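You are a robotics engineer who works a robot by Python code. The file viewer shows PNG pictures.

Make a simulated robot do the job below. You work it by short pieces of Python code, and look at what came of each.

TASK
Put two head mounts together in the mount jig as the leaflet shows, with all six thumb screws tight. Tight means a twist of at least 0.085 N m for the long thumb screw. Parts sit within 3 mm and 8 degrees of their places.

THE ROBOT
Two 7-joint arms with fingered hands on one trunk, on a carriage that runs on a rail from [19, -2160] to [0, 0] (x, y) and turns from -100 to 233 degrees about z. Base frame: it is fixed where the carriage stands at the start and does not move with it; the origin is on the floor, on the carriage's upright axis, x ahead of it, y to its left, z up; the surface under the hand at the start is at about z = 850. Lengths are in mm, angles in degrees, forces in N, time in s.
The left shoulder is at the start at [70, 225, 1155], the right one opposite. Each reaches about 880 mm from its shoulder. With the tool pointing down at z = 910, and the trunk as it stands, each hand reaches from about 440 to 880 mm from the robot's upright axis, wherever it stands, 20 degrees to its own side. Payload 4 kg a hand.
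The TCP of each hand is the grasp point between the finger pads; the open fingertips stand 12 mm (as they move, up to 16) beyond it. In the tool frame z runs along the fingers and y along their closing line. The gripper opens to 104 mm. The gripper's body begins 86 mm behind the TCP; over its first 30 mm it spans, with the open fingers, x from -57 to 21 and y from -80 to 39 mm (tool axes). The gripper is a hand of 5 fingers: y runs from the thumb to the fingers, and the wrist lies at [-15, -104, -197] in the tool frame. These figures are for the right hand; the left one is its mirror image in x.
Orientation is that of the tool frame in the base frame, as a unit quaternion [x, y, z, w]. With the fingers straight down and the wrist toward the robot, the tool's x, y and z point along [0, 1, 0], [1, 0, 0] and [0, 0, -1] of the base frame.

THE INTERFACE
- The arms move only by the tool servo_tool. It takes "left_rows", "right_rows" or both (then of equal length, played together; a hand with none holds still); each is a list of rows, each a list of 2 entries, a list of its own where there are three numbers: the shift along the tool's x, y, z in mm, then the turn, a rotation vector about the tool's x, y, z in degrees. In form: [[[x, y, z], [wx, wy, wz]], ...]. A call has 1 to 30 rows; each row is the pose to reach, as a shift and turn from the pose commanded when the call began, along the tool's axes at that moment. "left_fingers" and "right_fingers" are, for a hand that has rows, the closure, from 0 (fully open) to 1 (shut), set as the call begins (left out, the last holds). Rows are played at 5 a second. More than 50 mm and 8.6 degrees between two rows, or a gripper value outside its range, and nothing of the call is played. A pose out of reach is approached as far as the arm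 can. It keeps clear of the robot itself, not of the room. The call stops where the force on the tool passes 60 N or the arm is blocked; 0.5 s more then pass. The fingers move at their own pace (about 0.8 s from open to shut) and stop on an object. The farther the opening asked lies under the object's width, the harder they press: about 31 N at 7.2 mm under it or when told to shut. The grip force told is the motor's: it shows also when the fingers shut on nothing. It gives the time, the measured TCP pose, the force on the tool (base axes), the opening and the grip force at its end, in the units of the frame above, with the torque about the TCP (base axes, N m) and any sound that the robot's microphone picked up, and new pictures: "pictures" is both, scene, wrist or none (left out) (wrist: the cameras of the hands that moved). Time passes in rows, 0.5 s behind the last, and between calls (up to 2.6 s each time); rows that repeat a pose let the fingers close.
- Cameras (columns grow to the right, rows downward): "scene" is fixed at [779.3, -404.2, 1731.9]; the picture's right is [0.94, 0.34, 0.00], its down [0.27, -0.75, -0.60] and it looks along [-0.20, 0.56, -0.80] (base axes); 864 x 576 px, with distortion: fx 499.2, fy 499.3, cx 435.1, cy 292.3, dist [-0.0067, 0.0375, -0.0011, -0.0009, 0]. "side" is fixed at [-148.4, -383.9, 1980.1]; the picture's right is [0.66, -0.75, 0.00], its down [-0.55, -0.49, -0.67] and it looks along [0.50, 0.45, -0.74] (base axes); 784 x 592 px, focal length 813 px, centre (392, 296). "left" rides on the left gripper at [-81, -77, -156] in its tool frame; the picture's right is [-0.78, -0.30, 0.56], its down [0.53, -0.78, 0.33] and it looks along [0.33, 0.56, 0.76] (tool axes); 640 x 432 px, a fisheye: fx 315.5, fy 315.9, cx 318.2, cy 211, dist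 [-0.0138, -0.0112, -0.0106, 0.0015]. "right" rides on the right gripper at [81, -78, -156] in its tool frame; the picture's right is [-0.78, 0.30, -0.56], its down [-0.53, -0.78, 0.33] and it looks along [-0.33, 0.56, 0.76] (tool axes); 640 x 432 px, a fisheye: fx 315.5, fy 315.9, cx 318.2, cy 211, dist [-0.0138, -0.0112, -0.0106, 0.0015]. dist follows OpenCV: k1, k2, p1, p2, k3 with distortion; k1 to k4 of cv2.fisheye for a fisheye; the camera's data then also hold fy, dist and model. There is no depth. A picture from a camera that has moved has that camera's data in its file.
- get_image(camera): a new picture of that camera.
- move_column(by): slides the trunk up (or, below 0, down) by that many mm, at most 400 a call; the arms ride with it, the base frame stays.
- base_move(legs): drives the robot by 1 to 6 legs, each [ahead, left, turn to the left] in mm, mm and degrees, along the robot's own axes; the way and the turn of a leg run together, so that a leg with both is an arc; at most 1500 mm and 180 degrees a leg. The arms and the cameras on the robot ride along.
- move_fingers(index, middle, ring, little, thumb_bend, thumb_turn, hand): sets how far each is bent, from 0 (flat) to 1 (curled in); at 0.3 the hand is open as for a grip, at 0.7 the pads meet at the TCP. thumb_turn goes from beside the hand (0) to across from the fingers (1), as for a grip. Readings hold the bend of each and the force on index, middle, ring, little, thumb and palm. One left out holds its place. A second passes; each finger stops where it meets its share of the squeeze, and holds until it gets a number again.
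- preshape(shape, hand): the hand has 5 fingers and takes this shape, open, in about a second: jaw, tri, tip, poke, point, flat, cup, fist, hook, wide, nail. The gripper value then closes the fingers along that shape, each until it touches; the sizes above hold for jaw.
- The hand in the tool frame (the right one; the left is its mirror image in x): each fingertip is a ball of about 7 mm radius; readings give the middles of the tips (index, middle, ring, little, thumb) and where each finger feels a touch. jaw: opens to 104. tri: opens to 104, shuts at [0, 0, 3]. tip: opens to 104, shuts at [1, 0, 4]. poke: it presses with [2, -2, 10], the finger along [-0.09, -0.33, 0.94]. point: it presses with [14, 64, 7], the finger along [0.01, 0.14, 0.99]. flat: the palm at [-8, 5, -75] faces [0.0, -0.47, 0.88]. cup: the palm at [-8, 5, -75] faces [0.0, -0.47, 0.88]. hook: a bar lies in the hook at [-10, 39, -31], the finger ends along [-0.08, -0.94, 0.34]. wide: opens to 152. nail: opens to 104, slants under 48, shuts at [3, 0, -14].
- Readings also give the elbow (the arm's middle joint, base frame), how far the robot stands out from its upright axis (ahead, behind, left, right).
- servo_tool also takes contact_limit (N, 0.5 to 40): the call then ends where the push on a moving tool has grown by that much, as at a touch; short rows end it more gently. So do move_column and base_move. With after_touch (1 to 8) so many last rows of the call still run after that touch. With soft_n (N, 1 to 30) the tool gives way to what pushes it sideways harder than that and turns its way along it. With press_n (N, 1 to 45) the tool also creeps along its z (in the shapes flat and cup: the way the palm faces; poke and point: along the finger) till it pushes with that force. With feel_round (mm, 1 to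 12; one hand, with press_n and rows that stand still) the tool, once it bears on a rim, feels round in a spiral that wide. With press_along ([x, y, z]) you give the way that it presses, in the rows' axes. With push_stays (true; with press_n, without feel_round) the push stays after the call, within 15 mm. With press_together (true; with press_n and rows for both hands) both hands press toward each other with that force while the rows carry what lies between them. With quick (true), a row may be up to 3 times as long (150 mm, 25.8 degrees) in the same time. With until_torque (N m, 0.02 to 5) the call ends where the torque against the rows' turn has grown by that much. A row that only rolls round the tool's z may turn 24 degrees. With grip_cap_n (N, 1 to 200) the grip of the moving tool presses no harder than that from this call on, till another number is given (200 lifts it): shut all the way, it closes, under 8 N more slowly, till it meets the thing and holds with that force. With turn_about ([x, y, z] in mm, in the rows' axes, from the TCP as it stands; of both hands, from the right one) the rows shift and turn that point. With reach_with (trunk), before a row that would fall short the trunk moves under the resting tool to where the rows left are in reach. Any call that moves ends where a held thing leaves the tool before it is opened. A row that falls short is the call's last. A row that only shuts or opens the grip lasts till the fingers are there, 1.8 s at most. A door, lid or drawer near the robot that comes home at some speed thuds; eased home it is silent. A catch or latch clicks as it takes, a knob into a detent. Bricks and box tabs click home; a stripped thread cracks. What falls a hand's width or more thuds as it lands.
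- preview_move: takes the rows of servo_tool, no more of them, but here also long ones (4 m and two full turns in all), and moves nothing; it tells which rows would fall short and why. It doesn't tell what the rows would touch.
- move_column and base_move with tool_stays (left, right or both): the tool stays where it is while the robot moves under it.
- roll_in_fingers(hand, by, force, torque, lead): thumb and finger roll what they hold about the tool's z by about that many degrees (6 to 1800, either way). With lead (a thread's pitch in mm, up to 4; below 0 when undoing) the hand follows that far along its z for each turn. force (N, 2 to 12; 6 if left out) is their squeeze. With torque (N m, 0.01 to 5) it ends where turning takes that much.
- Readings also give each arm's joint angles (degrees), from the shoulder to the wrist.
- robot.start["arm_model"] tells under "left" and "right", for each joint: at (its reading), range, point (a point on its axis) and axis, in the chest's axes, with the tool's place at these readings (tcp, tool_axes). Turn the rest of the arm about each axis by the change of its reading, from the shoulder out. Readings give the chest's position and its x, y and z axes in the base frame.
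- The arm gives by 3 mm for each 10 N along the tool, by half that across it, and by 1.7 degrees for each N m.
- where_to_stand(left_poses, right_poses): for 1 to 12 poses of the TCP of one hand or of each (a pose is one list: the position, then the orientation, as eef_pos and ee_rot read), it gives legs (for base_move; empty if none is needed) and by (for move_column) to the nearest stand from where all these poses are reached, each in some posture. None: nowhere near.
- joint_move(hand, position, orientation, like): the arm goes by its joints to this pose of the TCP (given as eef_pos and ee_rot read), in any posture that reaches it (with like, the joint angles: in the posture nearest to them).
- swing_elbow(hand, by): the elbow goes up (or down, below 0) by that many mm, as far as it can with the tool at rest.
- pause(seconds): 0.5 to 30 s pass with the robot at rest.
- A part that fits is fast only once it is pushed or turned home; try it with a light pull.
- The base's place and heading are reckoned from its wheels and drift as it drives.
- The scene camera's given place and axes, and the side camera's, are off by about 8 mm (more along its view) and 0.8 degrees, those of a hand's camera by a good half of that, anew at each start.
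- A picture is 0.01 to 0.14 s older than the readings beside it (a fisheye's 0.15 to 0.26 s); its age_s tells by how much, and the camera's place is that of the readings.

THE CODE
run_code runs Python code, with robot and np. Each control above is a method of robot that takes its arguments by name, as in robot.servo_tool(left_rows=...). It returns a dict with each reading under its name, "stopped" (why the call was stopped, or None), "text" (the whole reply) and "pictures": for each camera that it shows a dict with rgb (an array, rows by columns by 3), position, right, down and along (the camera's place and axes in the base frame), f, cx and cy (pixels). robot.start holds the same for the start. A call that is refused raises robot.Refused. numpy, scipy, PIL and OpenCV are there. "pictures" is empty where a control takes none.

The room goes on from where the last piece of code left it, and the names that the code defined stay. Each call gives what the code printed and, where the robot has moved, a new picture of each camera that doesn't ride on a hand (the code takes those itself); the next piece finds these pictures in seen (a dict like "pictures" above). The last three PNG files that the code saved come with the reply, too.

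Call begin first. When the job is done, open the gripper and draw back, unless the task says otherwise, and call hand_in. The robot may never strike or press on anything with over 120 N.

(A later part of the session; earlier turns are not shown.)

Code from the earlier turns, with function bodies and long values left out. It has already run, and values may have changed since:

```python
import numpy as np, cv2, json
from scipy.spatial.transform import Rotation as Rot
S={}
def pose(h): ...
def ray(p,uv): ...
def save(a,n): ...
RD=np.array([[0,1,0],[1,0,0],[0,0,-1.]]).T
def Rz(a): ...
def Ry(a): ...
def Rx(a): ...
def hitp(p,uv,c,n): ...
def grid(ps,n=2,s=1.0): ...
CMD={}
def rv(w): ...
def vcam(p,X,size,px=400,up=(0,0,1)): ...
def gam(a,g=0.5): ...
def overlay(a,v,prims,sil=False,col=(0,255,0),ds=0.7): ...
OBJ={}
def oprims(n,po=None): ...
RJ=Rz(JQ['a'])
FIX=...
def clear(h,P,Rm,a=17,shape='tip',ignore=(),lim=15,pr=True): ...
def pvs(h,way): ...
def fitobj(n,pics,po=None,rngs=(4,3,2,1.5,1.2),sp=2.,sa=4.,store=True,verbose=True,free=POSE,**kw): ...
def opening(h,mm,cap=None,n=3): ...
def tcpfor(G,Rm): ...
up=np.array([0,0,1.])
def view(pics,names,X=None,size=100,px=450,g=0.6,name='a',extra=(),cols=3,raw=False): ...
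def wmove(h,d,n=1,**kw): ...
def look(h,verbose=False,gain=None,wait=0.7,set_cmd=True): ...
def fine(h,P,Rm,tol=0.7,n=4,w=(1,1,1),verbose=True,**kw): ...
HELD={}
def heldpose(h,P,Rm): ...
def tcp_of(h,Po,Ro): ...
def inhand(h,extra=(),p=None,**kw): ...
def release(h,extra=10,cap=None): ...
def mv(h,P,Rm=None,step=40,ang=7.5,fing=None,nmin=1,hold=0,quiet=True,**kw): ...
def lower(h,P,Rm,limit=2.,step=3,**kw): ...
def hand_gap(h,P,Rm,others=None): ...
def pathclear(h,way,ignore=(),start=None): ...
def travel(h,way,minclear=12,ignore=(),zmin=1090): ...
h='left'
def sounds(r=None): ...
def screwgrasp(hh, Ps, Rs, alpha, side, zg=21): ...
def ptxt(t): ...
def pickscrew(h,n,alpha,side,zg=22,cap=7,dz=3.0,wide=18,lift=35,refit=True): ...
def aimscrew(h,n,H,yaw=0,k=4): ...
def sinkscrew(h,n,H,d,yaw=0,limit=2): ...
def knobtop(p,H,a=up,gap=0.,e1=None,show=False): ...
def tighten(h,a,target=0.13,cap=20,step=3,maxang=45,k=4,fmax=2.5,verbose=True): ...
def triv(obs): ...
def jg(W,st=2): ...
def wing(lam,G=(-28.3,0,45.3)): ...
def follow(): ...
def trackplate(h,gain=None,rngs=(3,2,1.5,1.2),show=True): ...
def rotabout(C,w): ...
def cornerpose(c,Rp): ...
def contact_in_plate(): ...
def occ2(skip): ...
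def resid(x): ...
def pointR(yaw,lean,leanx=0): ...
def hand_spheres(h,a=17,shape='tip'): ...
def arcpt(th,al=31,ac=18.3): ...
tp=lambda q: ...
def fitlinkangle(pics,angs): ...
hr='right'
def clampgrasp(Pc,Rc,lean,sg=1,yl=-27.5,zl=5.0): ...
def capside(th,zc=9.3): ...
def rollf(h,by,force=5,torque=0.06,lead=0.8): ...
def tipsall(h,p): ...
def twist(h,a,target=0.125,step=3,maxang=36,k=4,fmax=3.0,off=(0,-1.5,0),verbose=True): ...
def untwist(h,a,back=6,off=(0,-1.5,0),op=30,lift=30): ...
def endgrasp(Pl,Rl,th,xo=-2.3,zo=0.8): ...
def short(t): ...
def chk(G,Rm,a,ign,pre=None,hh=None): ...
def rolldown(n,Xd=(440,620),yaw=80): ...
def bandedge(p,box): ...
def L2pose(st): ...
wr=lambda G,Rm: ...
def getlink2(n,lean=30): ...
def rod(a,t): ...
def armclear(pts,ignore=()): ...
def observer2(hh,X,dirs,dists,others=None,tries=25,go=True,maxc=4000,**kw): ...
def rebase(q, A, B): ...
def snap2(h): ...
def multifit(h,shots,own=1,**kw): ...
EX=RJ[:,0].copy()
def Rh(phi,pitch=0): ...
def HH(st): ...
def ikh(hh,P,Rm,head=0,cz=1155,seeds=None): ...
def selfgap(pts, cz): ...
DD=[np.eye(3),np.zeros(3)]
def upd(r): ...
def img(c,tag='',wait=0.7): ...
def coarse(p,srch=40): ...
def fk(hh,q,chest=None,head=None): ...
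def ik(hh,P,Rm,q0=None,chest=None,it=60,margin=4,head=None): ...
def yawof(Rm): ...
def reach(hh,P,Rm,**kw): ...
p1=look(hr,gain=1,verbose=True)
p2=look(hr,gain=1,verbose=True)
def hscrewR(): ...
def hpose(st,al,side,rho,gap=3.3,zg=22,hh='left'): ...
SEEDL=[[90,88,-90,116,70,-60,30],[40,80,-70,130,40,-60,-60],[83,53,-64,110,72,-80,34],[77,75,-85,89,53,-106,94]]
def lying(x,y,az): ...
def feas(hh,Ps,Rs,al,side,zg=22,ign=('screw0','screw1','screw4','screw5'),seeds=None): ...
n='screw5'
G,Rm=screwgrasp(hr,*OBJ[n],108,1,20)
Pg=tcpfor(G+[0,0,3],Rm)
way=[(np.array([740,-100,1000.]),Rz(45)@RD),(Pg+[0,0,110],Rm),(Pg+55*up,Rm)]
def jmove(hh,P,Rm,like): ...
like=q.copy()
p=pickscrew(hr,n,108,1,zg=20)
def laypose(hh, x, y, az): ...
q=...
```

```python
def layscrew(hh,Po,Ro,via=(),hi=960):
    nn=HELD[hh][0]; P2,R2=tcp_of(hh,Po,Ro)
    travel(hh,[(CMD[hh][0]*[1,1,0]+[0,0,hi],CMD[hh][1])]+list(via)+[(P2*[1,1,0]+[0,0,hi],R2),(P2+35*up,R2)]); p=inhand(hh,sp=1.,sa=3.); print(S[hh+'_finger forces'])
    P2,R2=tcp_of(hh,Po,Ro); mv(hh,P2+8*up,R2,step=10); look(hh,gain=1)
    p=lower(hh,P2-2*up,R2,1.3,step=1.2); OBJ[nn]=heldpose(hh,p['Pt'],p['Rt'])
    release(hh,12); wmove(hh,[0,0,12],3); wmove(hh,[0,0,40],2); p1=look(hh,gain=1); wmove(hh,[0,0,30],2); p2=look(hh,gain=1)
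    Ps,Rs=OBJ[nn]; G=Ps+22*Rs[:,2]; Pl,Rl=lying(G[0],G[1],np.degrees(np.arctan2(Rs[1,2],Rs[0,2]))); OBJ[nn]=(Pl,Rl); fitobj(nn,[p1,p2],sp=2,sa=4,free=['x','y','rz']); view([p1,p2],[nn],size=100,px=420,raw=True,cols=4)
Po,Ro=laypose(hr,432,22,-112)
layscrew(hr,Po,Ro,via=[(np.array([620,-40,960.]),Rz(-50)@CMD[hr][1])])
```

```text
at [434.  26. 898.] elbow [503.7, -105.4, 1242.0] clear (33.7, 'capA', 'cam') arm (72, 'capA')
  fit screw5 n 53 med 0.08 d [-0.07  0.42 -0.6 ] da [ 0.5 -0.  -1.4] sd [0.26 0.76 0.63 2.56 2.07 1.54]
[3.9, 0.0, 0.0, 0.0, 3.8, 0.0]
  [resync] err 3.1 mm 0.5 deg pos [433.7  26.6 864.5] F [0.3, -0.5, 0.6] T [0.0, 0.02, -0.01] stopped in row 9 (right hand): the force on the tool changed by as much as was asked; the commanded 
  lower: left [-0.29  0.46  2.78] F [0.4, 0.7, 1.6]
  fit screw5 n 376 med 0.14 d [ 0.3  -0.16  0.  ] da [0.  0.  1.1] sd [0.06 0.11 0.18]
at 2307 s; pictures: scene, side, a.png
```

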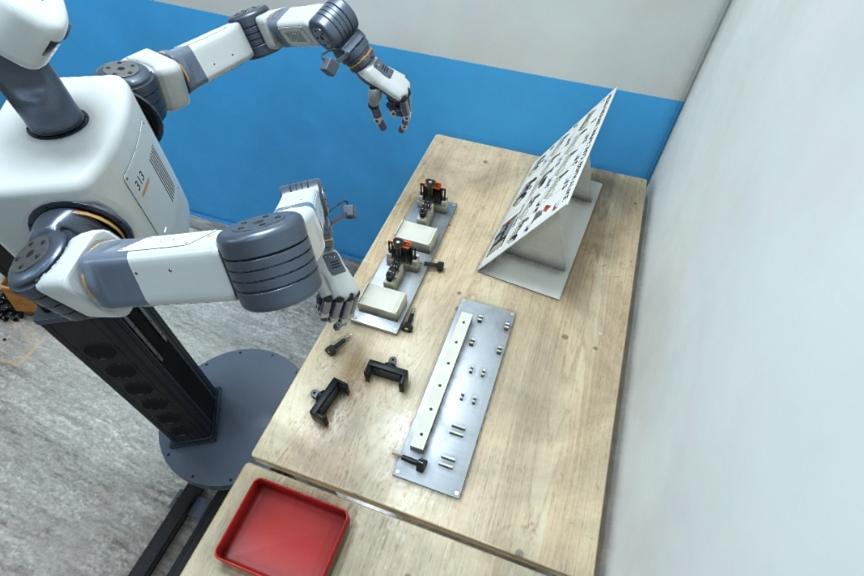

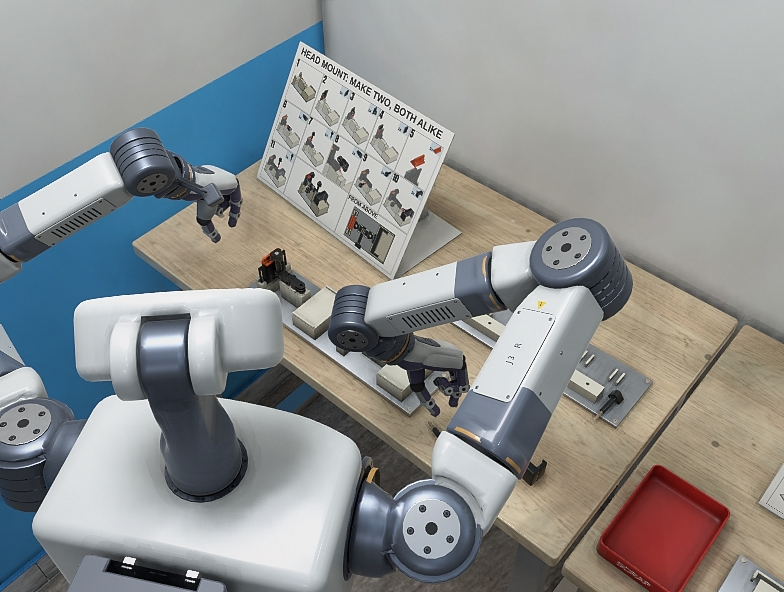

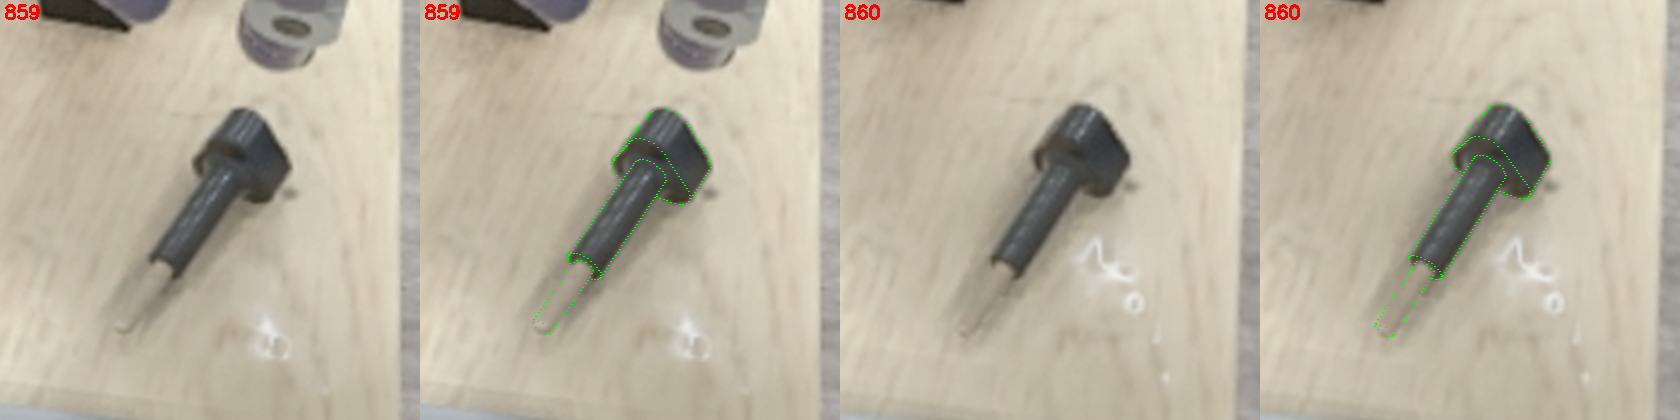

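```python
n='screw1'; Ps,Rs=OBJ[n]; K=Ps+37.5*Rs[:,2]; Rq=Rz(85)@RD; opening(hr,22)
travel(hr,[(CMD[hr][0]+[30,-20,50],Rz(20)@RD),(np.array([560,60,990.]),Rq),(np.array([545,85,930.]),Rq)]); p1=look(hr,gain=1)
wmove(hr,[0,0,-20],2); p2=look(hr,gain=1); fitobj(n,[p1,p2],sp=1,sa=2,free=['x','y','rz'],occ=FIX['jig'])
Ps,Rs=OBJ[n]; K=Ps+37.5*Rs[:,2]; print(K,Rs[:,2],S['right_fingertips'],[np.round(np.r_[V.min(0),V.max(0)]).tolist() for V in FIX['jig']][:1])
ti=np.array(S['right_fingertips'][0])
for dx in (-17,-16,-15,-14):
    for z in (871,872):
        P=np.array([K[0]+dx,K[1],z])-Rq@ti; print(dx,z,clear(hr,P,Rq,18,pr=False,lim=10))
view([p1,p2],[n],size=100,px=420,raw=True,cols=4)
```

```text
Traceback (most recent call last):
  File "code246", line 2, in <module>
    travel(hr,[(CMD[hr][0]+[30,-20,50],Rz(20)@RD),(np.array([560,60,990.]),Rq),(np.array([545,85,930.]),Rq)]); p1=look(hr,gain=1)
    ~~~~~~^^^^^^^^^^^^^^^^^^^^^^^^^^^^^^^^^^^^^^^^^^^^^^^^^^^^^^^^^^^^^^^^^^^^^^^^^^^^^^^^^^^^^^^^^^^^^^^^^^^
  File "code60", line 11, in travel
    if c[0]<minclear or t!='ok': raise RuntimeError('path: %s %s'%(c,t))
                                 ^^^^^^^^^^^^^^^^^^^^^^^^^^^^^^^^^^^^^^^
RuntimeError: path: (22.3, 'jig', 'indextip', [545.0, 85.0, 930.0]) (5 rows) right hand would fall short: row 2 (row 2: joint 4 at its end (1 is at the shoulder); short by 10.0 mm and 8.0 degrees; another posture of the arm reaches the last pose; with reach_with the robot looks for a place from which the rows are in reach)
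at 2308 s; pictures: scene, side
```

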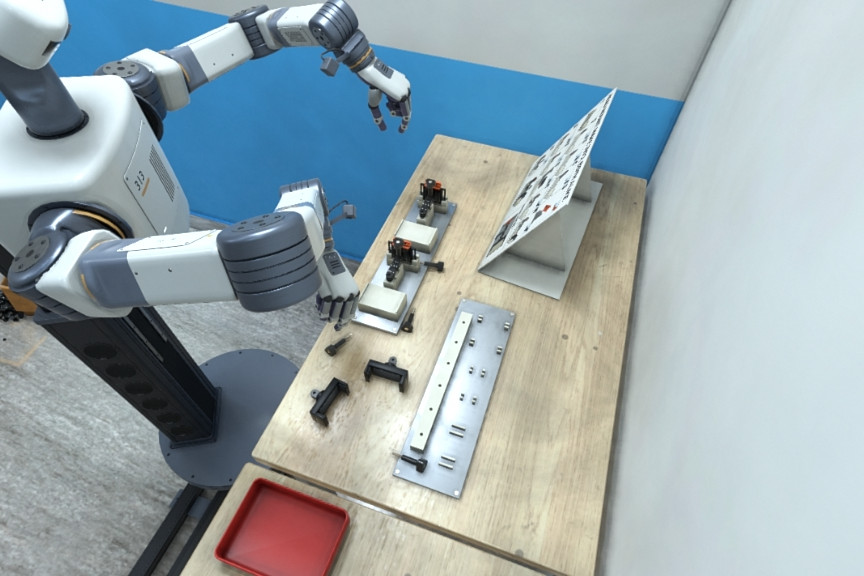

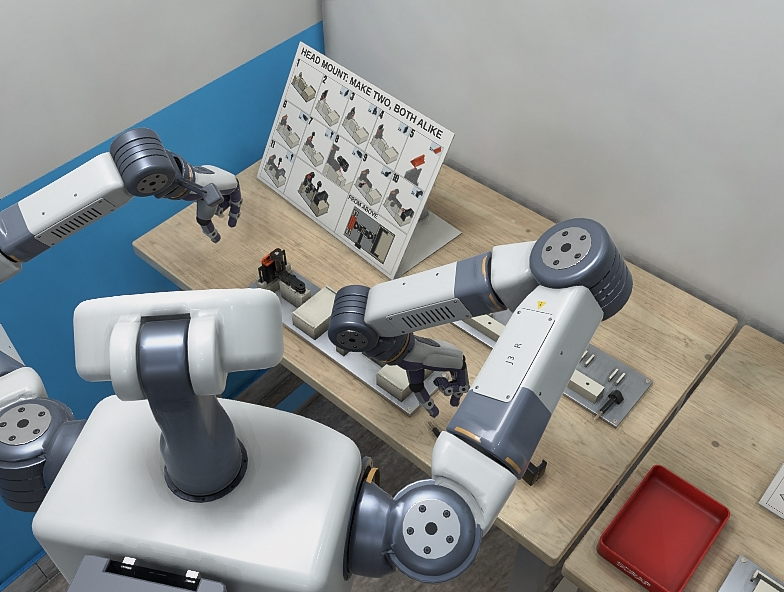

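```python
travel(hr,[(CMD[hr][0]+[20,-10,30],CMD[hr][1]),(np.array([580,20,990.]),Rz(10)@RD),(np.array([570,70,990.]),Rq),(np.array([545,85,930.]),Rq)]); p1=look(hr,gain=1)
wmove(hr,[0,0,-20],2); p2=look(hr,gain=1); fitobj(n,[p1,p2],sp=1,sa=2,free=['x','y','rz'],occ=FIX['jig'])
Ps,Rs=OBJ[n]; K=Ps+37.5*Rs[:,2]; print(K,Rs[:,2],S['right_fingertips'],[np.round(np.r_[V.min(0),V.max(0)]).tolist() for V in FIX['jig']][:1])
ti=np.array(S['right_fingertips'][0])
for dx in (-17,-16,-15,-14):
    for z in (871,872):
        P=np.array([K[0]+dx,K[1],z])-Rq@ti; print(dx,z,clear(hr,P,Rq,18,pr=False,lim=10))
view([p1,p2],[n],size=100,px=420,raw=True,cols=4)
```

```text
at [545.  85. 930.] elbow [472.3, -315.3, 1227.2] clear (22.3, 'jig', 'indextip') arm (152, 'link3')
  fit screw1 n 332 med 0.18 d [-0.2   0.15  0.  ] da [0.  0.  0.2] sd [0.08 0.09 0.25]
[550.515 111.816 859.584] [ 0.092 -0.985  0.147] [[1.1, 16.7, 4.2], [-9.0, -4.5, -47.1], [-25.5, -7.0, -56.1], [-36.8, -8.4, -61.4], [0.7, -19.5, 2.7]] [[444.0, 451.0, 862.0, 518.0, 470.0, 885.0]]
-17 871 [(-2.0, 'jig', 'index'), (3.3, 'screw1', 'indextip')]
-17 872 [(-2.0, 'jig', 'index'), (3.8, 'screw1', 'indextip')]
-16 871 [(-1.0, 'jig', 'index'), (2.5, 'screw1', 'indextip')]
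-16 872 [(-1.0, 'jig', 'index'), (3.0, 'screw1', 'indextip')]
-15 871 [(-0.0, 'jig', 'index'), (1.6, 'screw1', 'indextip')]
-15 872 [(-0.0, 'jig', 'index'), (2.1, 'screw1', 'indextip')]
-14 871 [(0.8, 'screw1', 'indextip'), (1.0, 'jig', 'index')]
-14 872 [(1.0, 'jig', 'index'), (1.3, 'screw1', 'indextip')]
at 2317 s; pictures: scene, side, a.png
```

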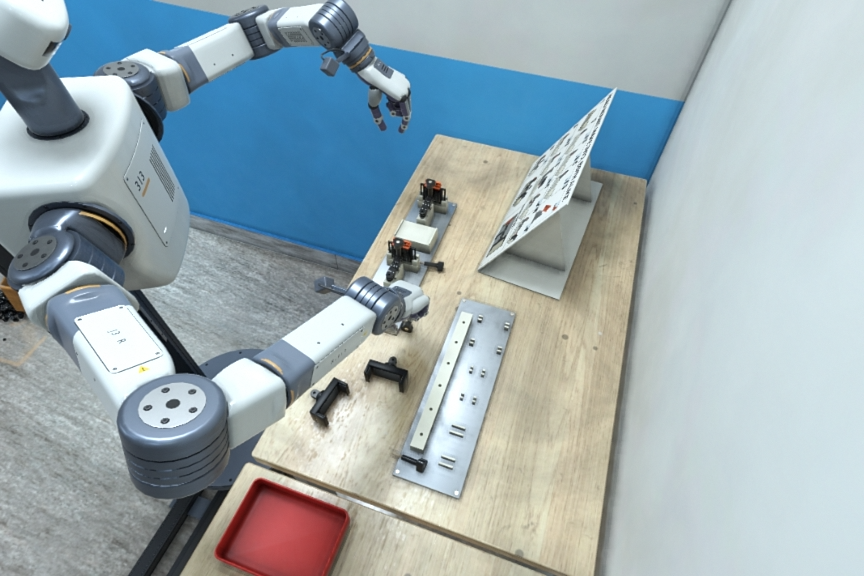

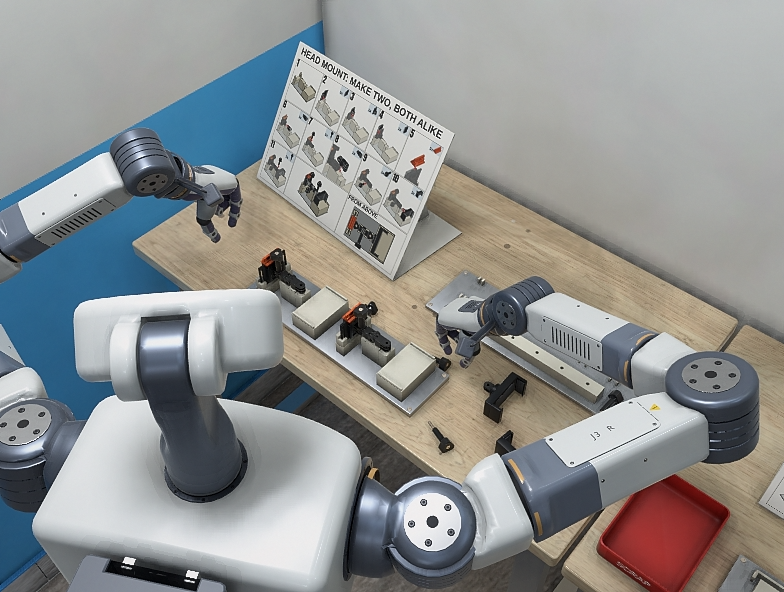

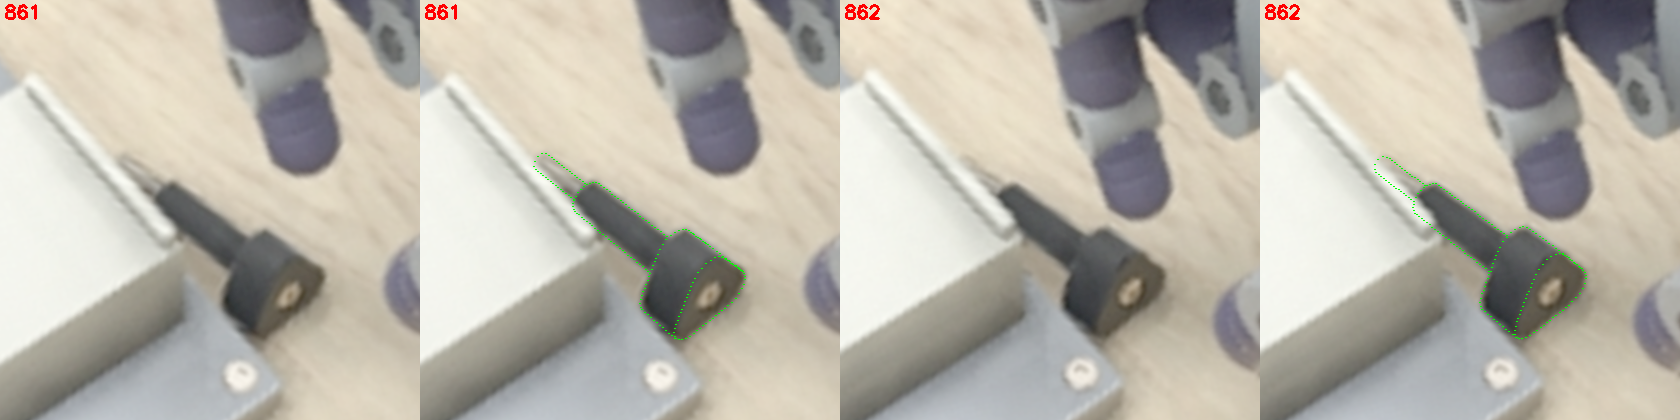

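```python
Rq2=Ry(14)@Rq; T0=np.array([K[0]-15.5,K[1]+0.5,870.5]); P=T0-Rq2@ti
print(clear(hr,P,Rq2,18,pr=False,lim=10),clear(hr,P+[36,9,0],Rq2,18,pr=False,lim=15,ignore=[n]),pvs(hr,[(P+25*up,Rq2),(P,Rq2),(P+[36,9,0],Rq2)]))
fine(hr,P+[2,0,25],Rq2,tol=1,n=2); r=mv(hr,P+[0,0,8],Rq2,step=3,contact_limit=2); look(hr,gain=1); r=mv(hr,P,Rq2,step=1.5,contact_limit=2)
if not r['stopped']:
    for d in ([12,1.5,0],[24,5,0],[34,10,0]):
        r=mv(hr,P+d,Rq2,step=2,contact_limit=3)
        if r['stopped']: break
wmove(hr,[-4,0,4],2); wmove(hr,[0,0,40],3); p1=look(hr,gain=1); print(sounds(r))
save(grid([gam(vcam(p1,K+[15,20,0],130,500)['rgb'],0.7)],1),'a')
```

```text
[(1.1, 'jig', 'indextip'), (1.6, 'screw1', 'indextip')] [(13.1, 'table', 'indextip')] ok
  fine 1 e [-0.69 -0.58 -0.4 ] ea [ 0.11 -0.3   0.28] nm 190
[]
at 2331 s; pictures: scene, side, a.png
```

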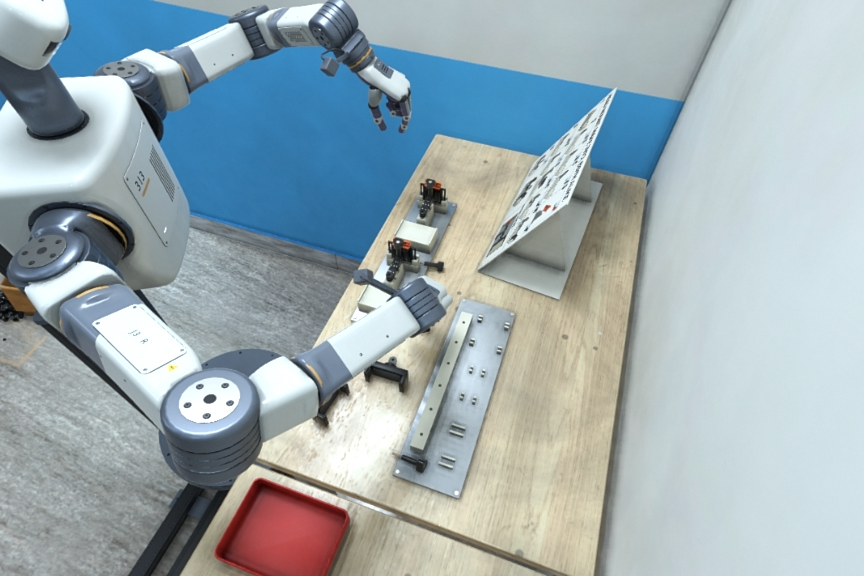

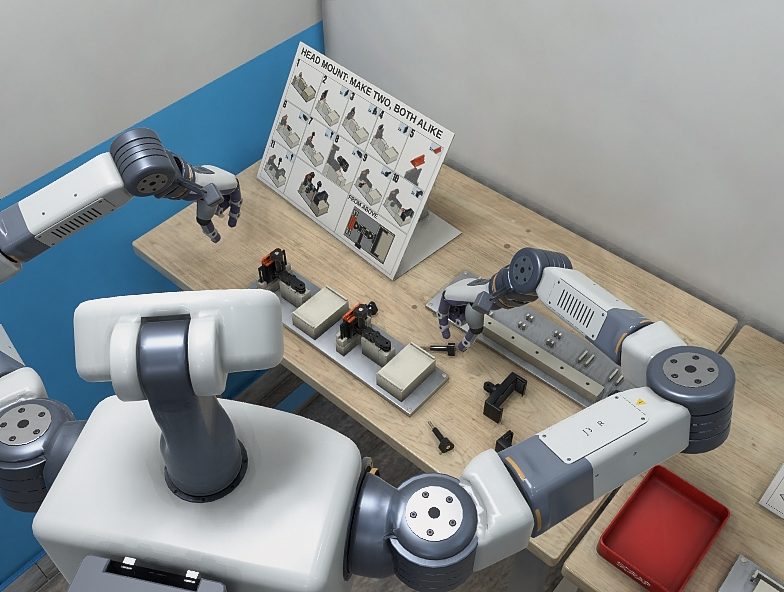

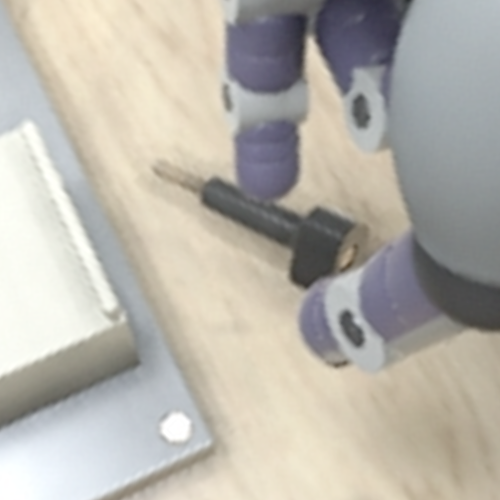

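```python
wmove(hr,[0,-5,35],2); p2=look(hr,gain=1)
v=vcam(p1,K+[15,20,0],130,500); tipP=hitp(v,[(155,167)],851)[0] if False else None
d=ray(v,[(155,167),(348,256)]); A=v['position']+d[0]*(851.5-v['position'][2])/d[0][2]; B=v['position']+d[1]*(860.5-v['position'][2])/d[1][2]; az=np.degrees(np.arctan2(*(B-A)[1::-1])); G=A+(B-A)*41.8/63; print(A,B,az)
OBJ[n]=lying(G[0],G[1],az); fitobj(n,[p1,p2],sp=2,sa=4,free=['x','y','rz'],occ=FIX['jig']); view([p1,p2],[n],size=100,px=420,raw=True,cols=4)
for hh,al,side in((hr,50,1),(hr,60,1),(hr,90,1),(h,50,-1),(h,90,-1)): print(hh,al,side,feas(hh,*OBJ[n],al,side))
```

```text
[554.364 170.079 851.5  ] [587.371 118.887 860.5  ] -57.188037847095764
  fit screw1 n 298 med 0.14 d [-0.06  0.34  0.  ] da [ 0.   0.  -1.2] sd [0.09 0.11 0.24]
right 50 1 5rack
right 60 1 6jig
right 90 1 -1jig
left 50 -1 -
left 90 -1 2jig
at 2332 s; pictures: scene, side, a.png
```

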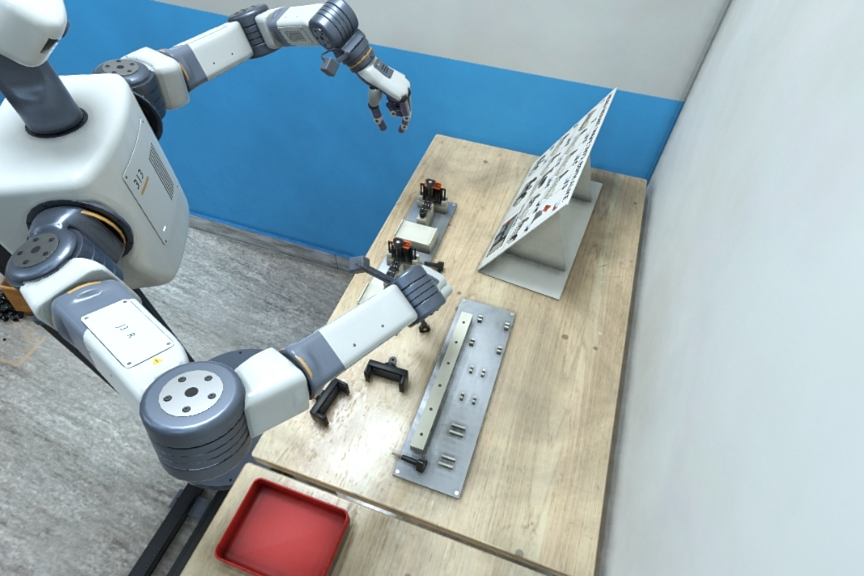

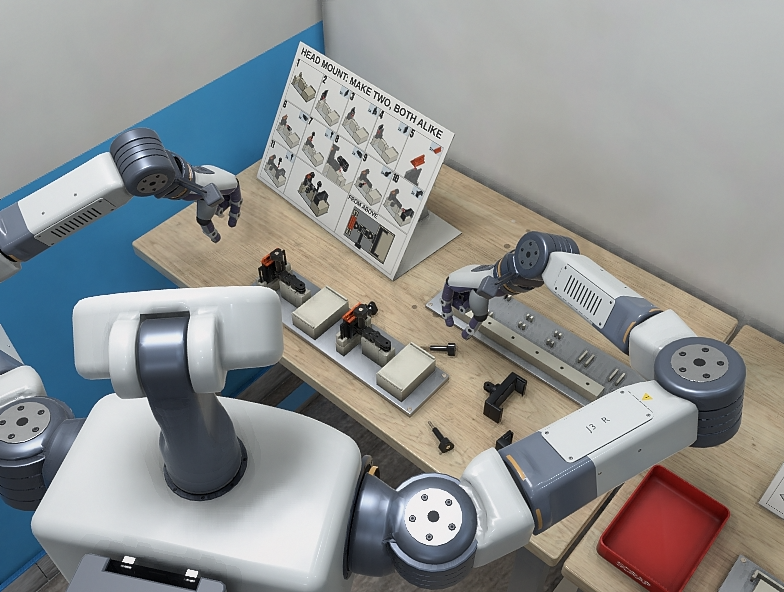

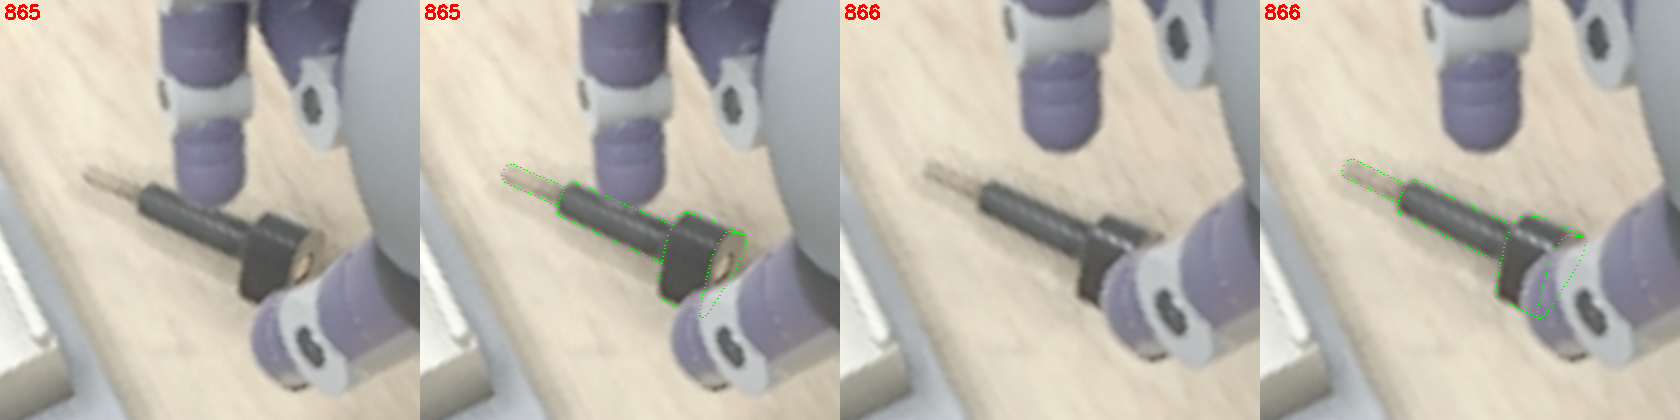

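```python
travel(hr,[(CMD[hr][0]+[0,0,60],CMD[hr][1]),(np.array([680,-170,1050.]),Rz(45)@RD)])
opening(h,18); HP={}
for st in (1,2):
    H=HH(st); HP[st]=[]
    w=observer2(h,H,[[-1,0.0,0.06],[-1,0.1,0.1]],dists=(170,190,215,240),tries=15)
    if w: HP[st].append(look(h,gain=1)); print(jg(HP[st][-1]['position'],st),HP[st][-1]['nm'],S['left_joint angles'])
ims=[]
for st in HP:
    for p in HP[st]:
        v=vcam(p,HH(st),50,500); a=gam(v['rgb'],0.5); ims+=[a,overlay(a,v,sum([oprims(k) for k in (('link0','link1') if st==1 else ('link2','link3'))],[]),ds=1.0)]
save(grid(ims,2),'a')
```

```text
at [ 680. -170. 1050.] elbow [362.3, -443.8, 1193.3] clear (99,) arm (172, 'leaf2')
  observer left try 0 dist 170 P [468. 524. 914.] cam dir [-1.    0.    0.06] z [ 0.74  0.31 -0.6 ] y [ 0.66 -0.16  0.73] gap 645
  elbow [-39.0, 556.5, 1086.0] (67, 'table')
[-178.2  -42.9  920.7] 58 [58.8, 58.0, -88.5, 98.8, -57.6, -30.4, 112.7]
  observer left try 3 dist 170 P [456. 333. 968.] cam dir [-1.    0.    0.06] z [ 0.8   0.47 -0.37] y [ 0.53 -0.26  0.81] gap 471
  elbow [78.4, 530.6, 1088.6] (78, 'table')
[-177.   -45.3  921.9] 29 [70.1, 38.5, -112.3, 119.2, -49.1, -78.8, 86.2]
at 2350 s; pictures: scene, side, a.png
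```

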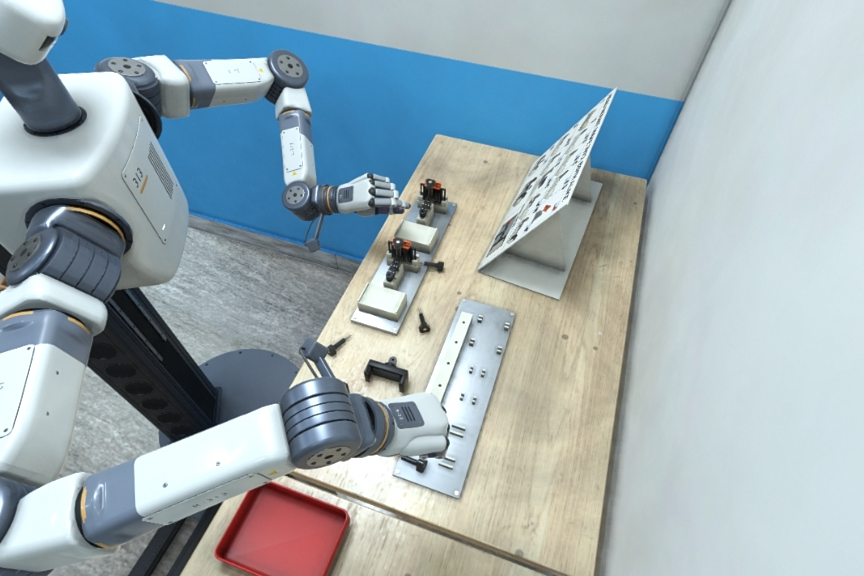

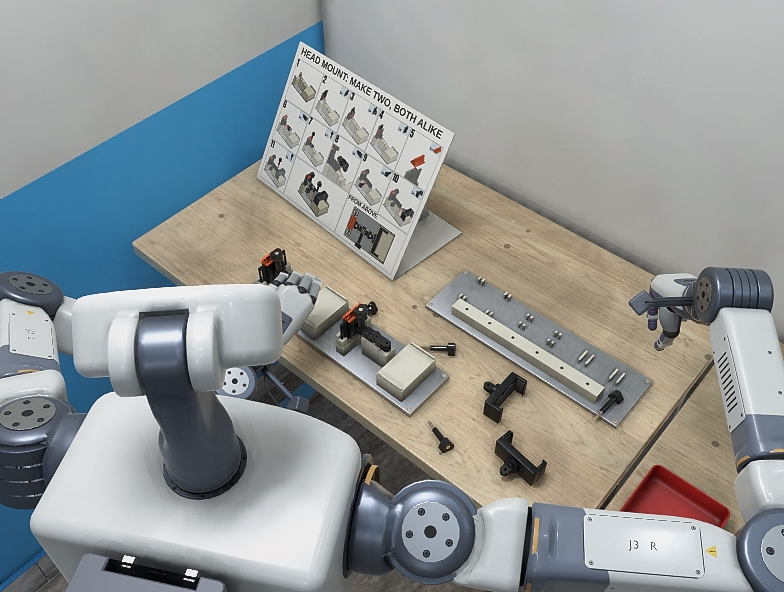

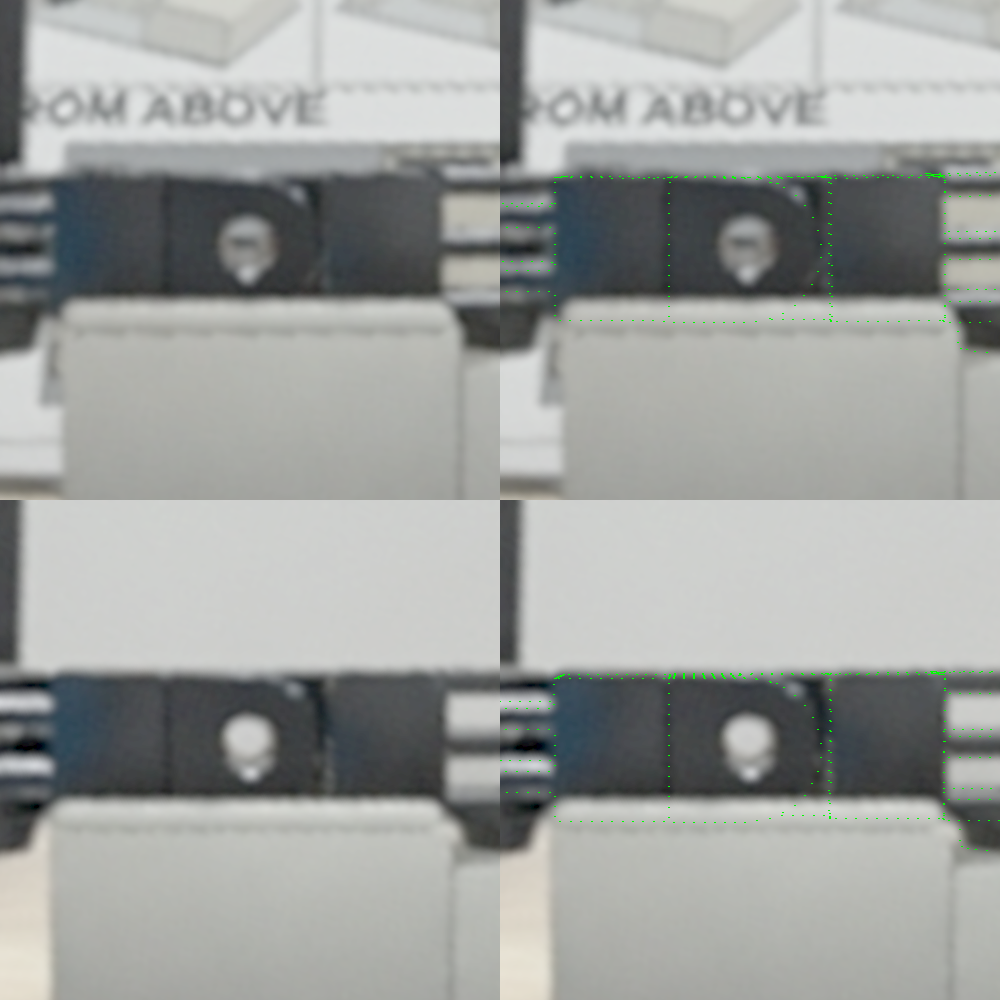

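```python
HHM={1:HH(1)+[0,0.3,0.3],2:HH(2)+[0,0.1,0.4]}
n='screw5'; G,Rm=screwgrasp(h,*OBJ[n],52,-1,22); Pg=tcpfor(G+[0,0,3],Rm)
way=[(CMD[h][0]+[-10,0,70],CMD[h][1]),(np.array([470,250,1040.]),Rz(0)@RD),(np.array([450,90,1020.]),Rz(-20)@Rx(15)@RD),(Pg+110*up,Rm),(Pg+55*up,Rm)]
print(pvs(h,way+[(Pg,Rm)]),pathclear(h,way),clear(h,Pg,Rm,17,pr=False,ignore=[n],lim=25),hand_gap(h,Pg,Rm))
ok,q,pts=reach(h,Pg,Rm,q0=SEEDL[0]); print(ok,q,np.round(pts[3]),np.round(pts[5]),S['right_elbow'])
```

```text
ok (99,) [(2.6, 'table', 'indextip'), (22.2, 'clampB', 'index')] 263.13079879578333
True [  80.281  -14.728 -103.606  101.772   33.614  -91.741   61.071] [ 279.  295. 1096.] [ 304.  -20. 1043.] [361.6, -445.9, 1194.5]
at 2350 s; pictures: scene, side
```

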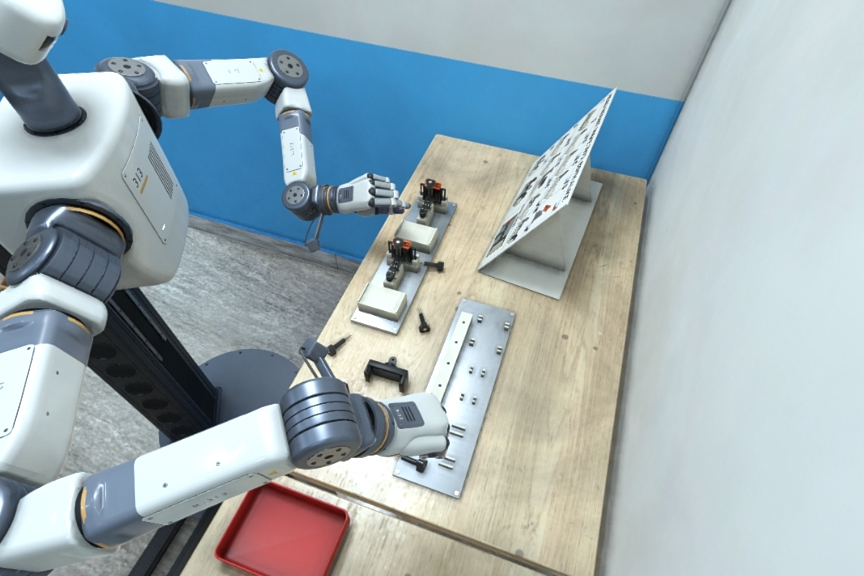

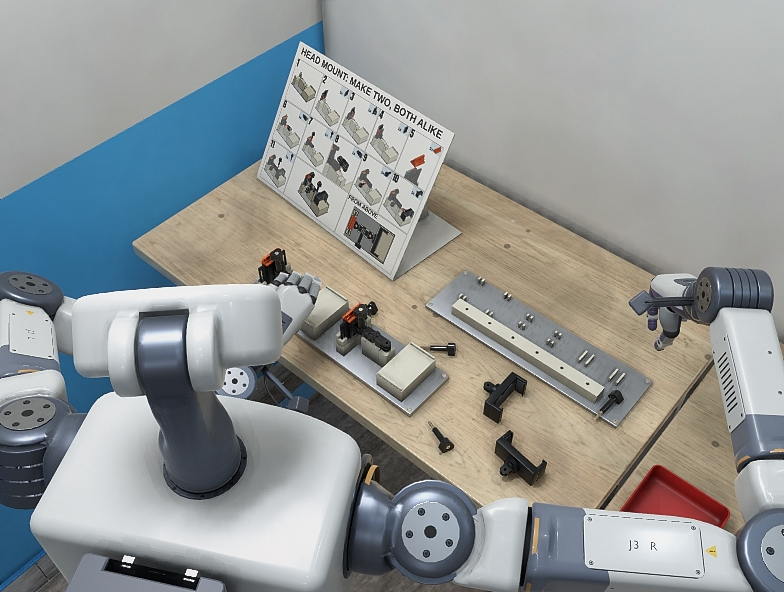

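```python
travel(h,way,zmin=1060); print(S['left_joint angles'])
p=pickscrew(h,n,52,-1,zg=22); view([p],[n],size=100,px=450,raw=True,cols=2)
```

```text
at [432.  21. 918.] elbow [269.4, 299.4, 1099.1] clear (99,) arm (113, 'plateA')
[74.7, -13.3, -96.4, 103.4, 29.5, -97.8, 53.5]
  fine 1 e [ 0.08 -0.92  0.21] ea [ 0.08  0.05 -0.01] nm 258
  fit screw5 n 316 med 0.21 d [0.46 0.76 0.  ] da [0.  0.  0.2] sd [0.08 0.11 0.23]
  fine 2 e [-0.03 -0.16  0.06] ea [ 0.08  0.04 -0.17] nm 194
  fine 1 e [ 0.14  0.16 -0.41] ea [ 0.09  0.05 -0.16] nm 158
  down e [ 0.01 -0.18 -0.98] [0.0, 0.4, 2.2] [2.2, 0.0, 0.1, 0.0, 0.3, 0.0] [[-3.6, 17.8, 12.7], None, None, None, None]
  grip open 3.7 force 7.3 ff [10.3, 0.0, 0.1, 0.0, 6.5, 0.1] F [1.5, -0.6, 3.5] tips [-0.8 10.   5.2] [ -0.2 -10.7   2.5] None
  fit screw5 n 64 med 0.15 d [ 0.31 -0.45  0.3 ] da [ 0.4 -3.5 -0.8] sd [0.67 0.58 0.65 1.65 1.47 1.32]
  open 3.2 [3.5, 0.0, 0.0, 0.0, 3.5, 0.0] [[-2.3, 4.8, 5.9], None, None, None, [-2.5, -5.0, 4.9]]
at 2372 s; pictures: scene, side, a.png
```

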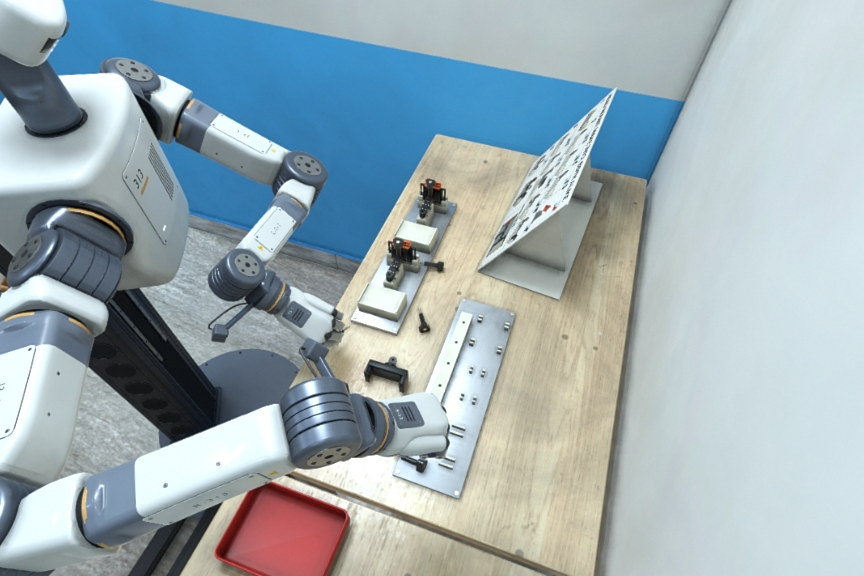

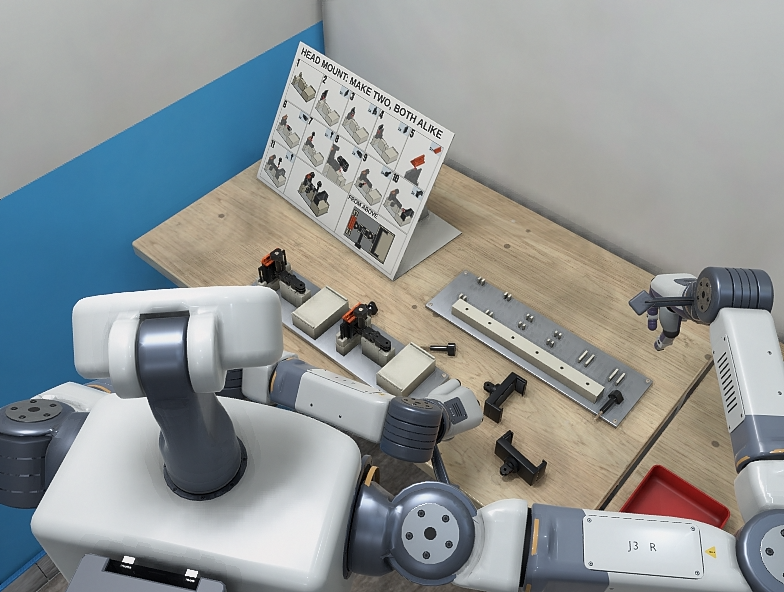

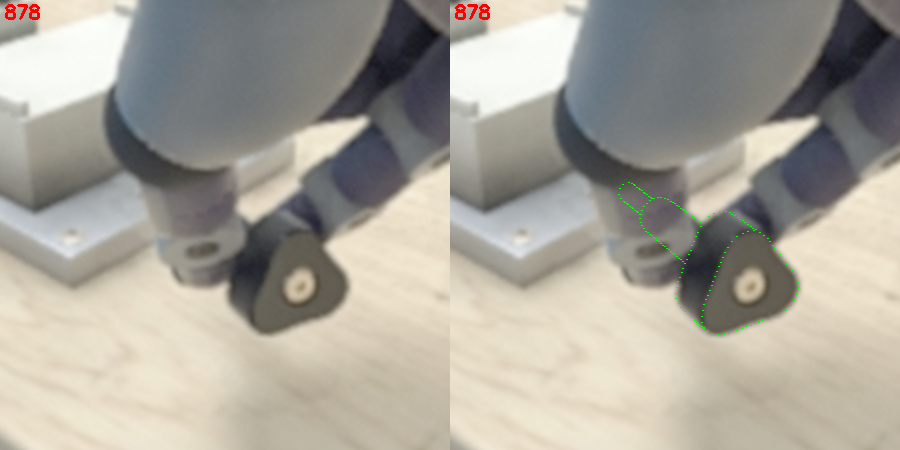

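```python
def hhold(hh,X,rho=12,ax=None,y0=(0,-1,0)):
    nn,t,Q=HELD[hh]; a=Q[:,2]; y=np.array([0,1.,0]); y=y-a*(a@y); y/=np.linalg.norm(y); A=np.stack([y,np.cross(a,y),a],1)
    aw=-(EX if ax is None else ax); yw=rv(EX*rho)@RJ@np.array(y0,float); yw=yw-aw*(aw@yw); yw/=np.linalg.norm(yw); B=np.stack([yw,np.cross(aw,yw),aw],1); Rm=B@A.T
    return np.array(X,float)-Rm@t,Rm
st=2; H=HHM[st]
for rho in (0,8,15,22): P,Rm=hhold(h,H-EX*3.3,rho); print(rho,clear(h,P,Rm,17,pr=False,ignore=[n],lim=12),clear(h,P,Rm,12,pr=False,ignore=[n],lim=12)[:1])
Pa,Ra=hhold(h,H-EX*40+[0,0,10]); Pe,Re=hhold(h,H-EX*3.3)
way=[(CMD[h][0]+[-10,0,60],CMD[h][1]),(np.array([410,150,965.]),Rz(35)@Ra),(Pa+[0,0,30],Ra),(Pa,Ra)]
print(pvs(h,way+[(Pe,Re)]),pathclear(h,way))
travel(h,way,zmin=1040); p=look(h,gain=1); print(p['nm'],S['left_joint angles'],S['left_finger forces'])
oth=[(Pa,Ra),(Pe,Re),(Pa+[0,0,30],Ra)]
dirs=[[np.cos(np.radians(el))*np.sin(np.radians(az)),-np.cos(np.radians(el))*np.cos(np.radians(az)),np.sin(np.radians(el))] for az in (-25,-15,-5) for el in (10,20,30)]
w=observer2(hr,H-EX*12,dirs,dists=(150,170,200,230),others=oth,go=False)
```

```text
0 [(7.4, 'plateA', 'thumb'), (10.4, 'capA', 'thumb')] [(8.9, 'plateA', 'thumb')]
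8 [(9.0, 'plateA', 'thumb'), (10.5, 'capA', 'thumb')] [(9.6, 'plateA', 'thumb')]
15 [(9.2, 'plateA', 'thumb'), (10.6, 'capA', 'thumb'), (11.7, 'jig', 'index')] []
22 [(8.1, 'jig', 'index'), (10.7, 'capA', 'thumb')] [(11.3, 'jig', 'index')]
ok (22.3, 'jig', 'index', [412.0, 211.0, 927.0])
  at [412. 211. 927.] elbow [102.3, 528.9, 1134.4] clear (22.3, 'jig', 'index') arm (109, 'capA')
174 [79.0, 36.1, -92.4, 120.3, 65.8, -46.7, -43.8] [3.3, 0.0, 0.1, 0.0, 3.1, 0.0]
  observer right try 0 dist 150 P [576. 171. 945.] cam dir [-0.37 -0.78  0.5 ] z [ 0.49  0.53 -0.69] y [0.39 0.58 0.72] gap 39
at 2377 s; pictures: scene, side
```

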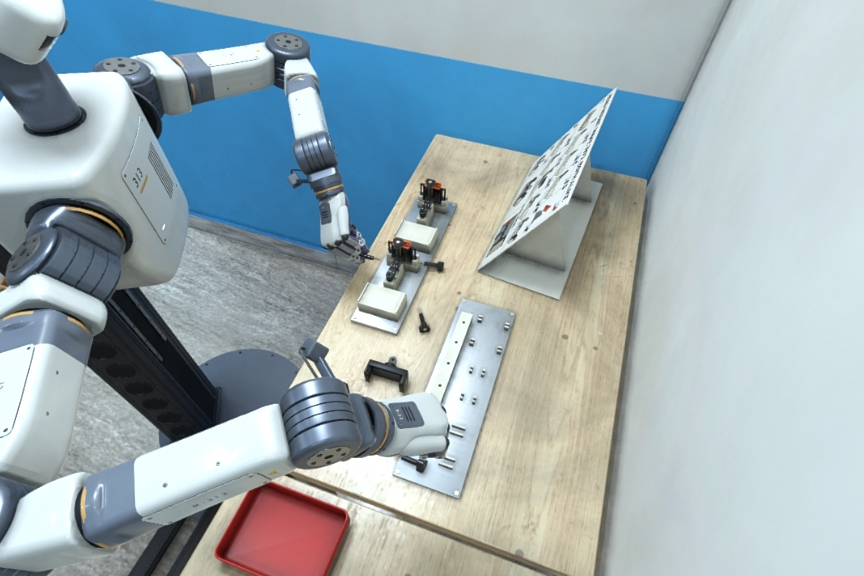

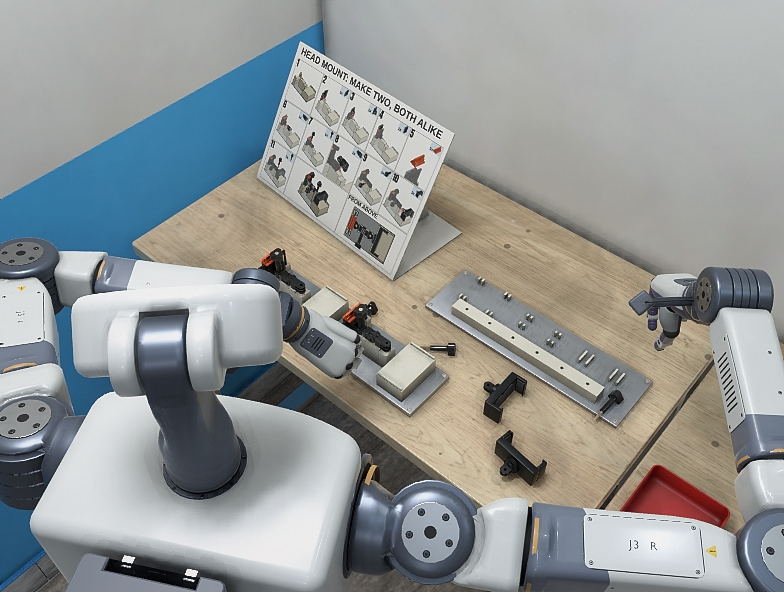

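```python
w=observer2(hr,H-EX*12,dirs,dists=(165,200,230),others=oth,go=True,mingap=45)
shots=[snap2(h)]
for rho in (-35,45):
    P,Rm=hhold(h,H-EX*45+[0,0,25],rho); print(rho,hand_gap(h,P,Rm),clear(h,P,Rm,12,pr=False,ignore=[n],lim=20),pvs(h,[(P,Rm)]))
view(list(shots[0]),[n],size=100,px=450,raw=True,cols=2,X=H-EX*35)
```

```text
observer right try 0 dist 165 P [570. 159. 953.] cam dir [-0.37 -0.78  0.5 ] z [ 0.49  0.53 -0.69] y [0.39 0.58 0.72] gap 50
  elbow [469.8, -316.4, 1123.7] (52, 'screw5')
-35 94.21747220969738 [] ok
45 -0.3264812489618123 [] ok
at 2382 s; pictures: scene, side, a.png
```

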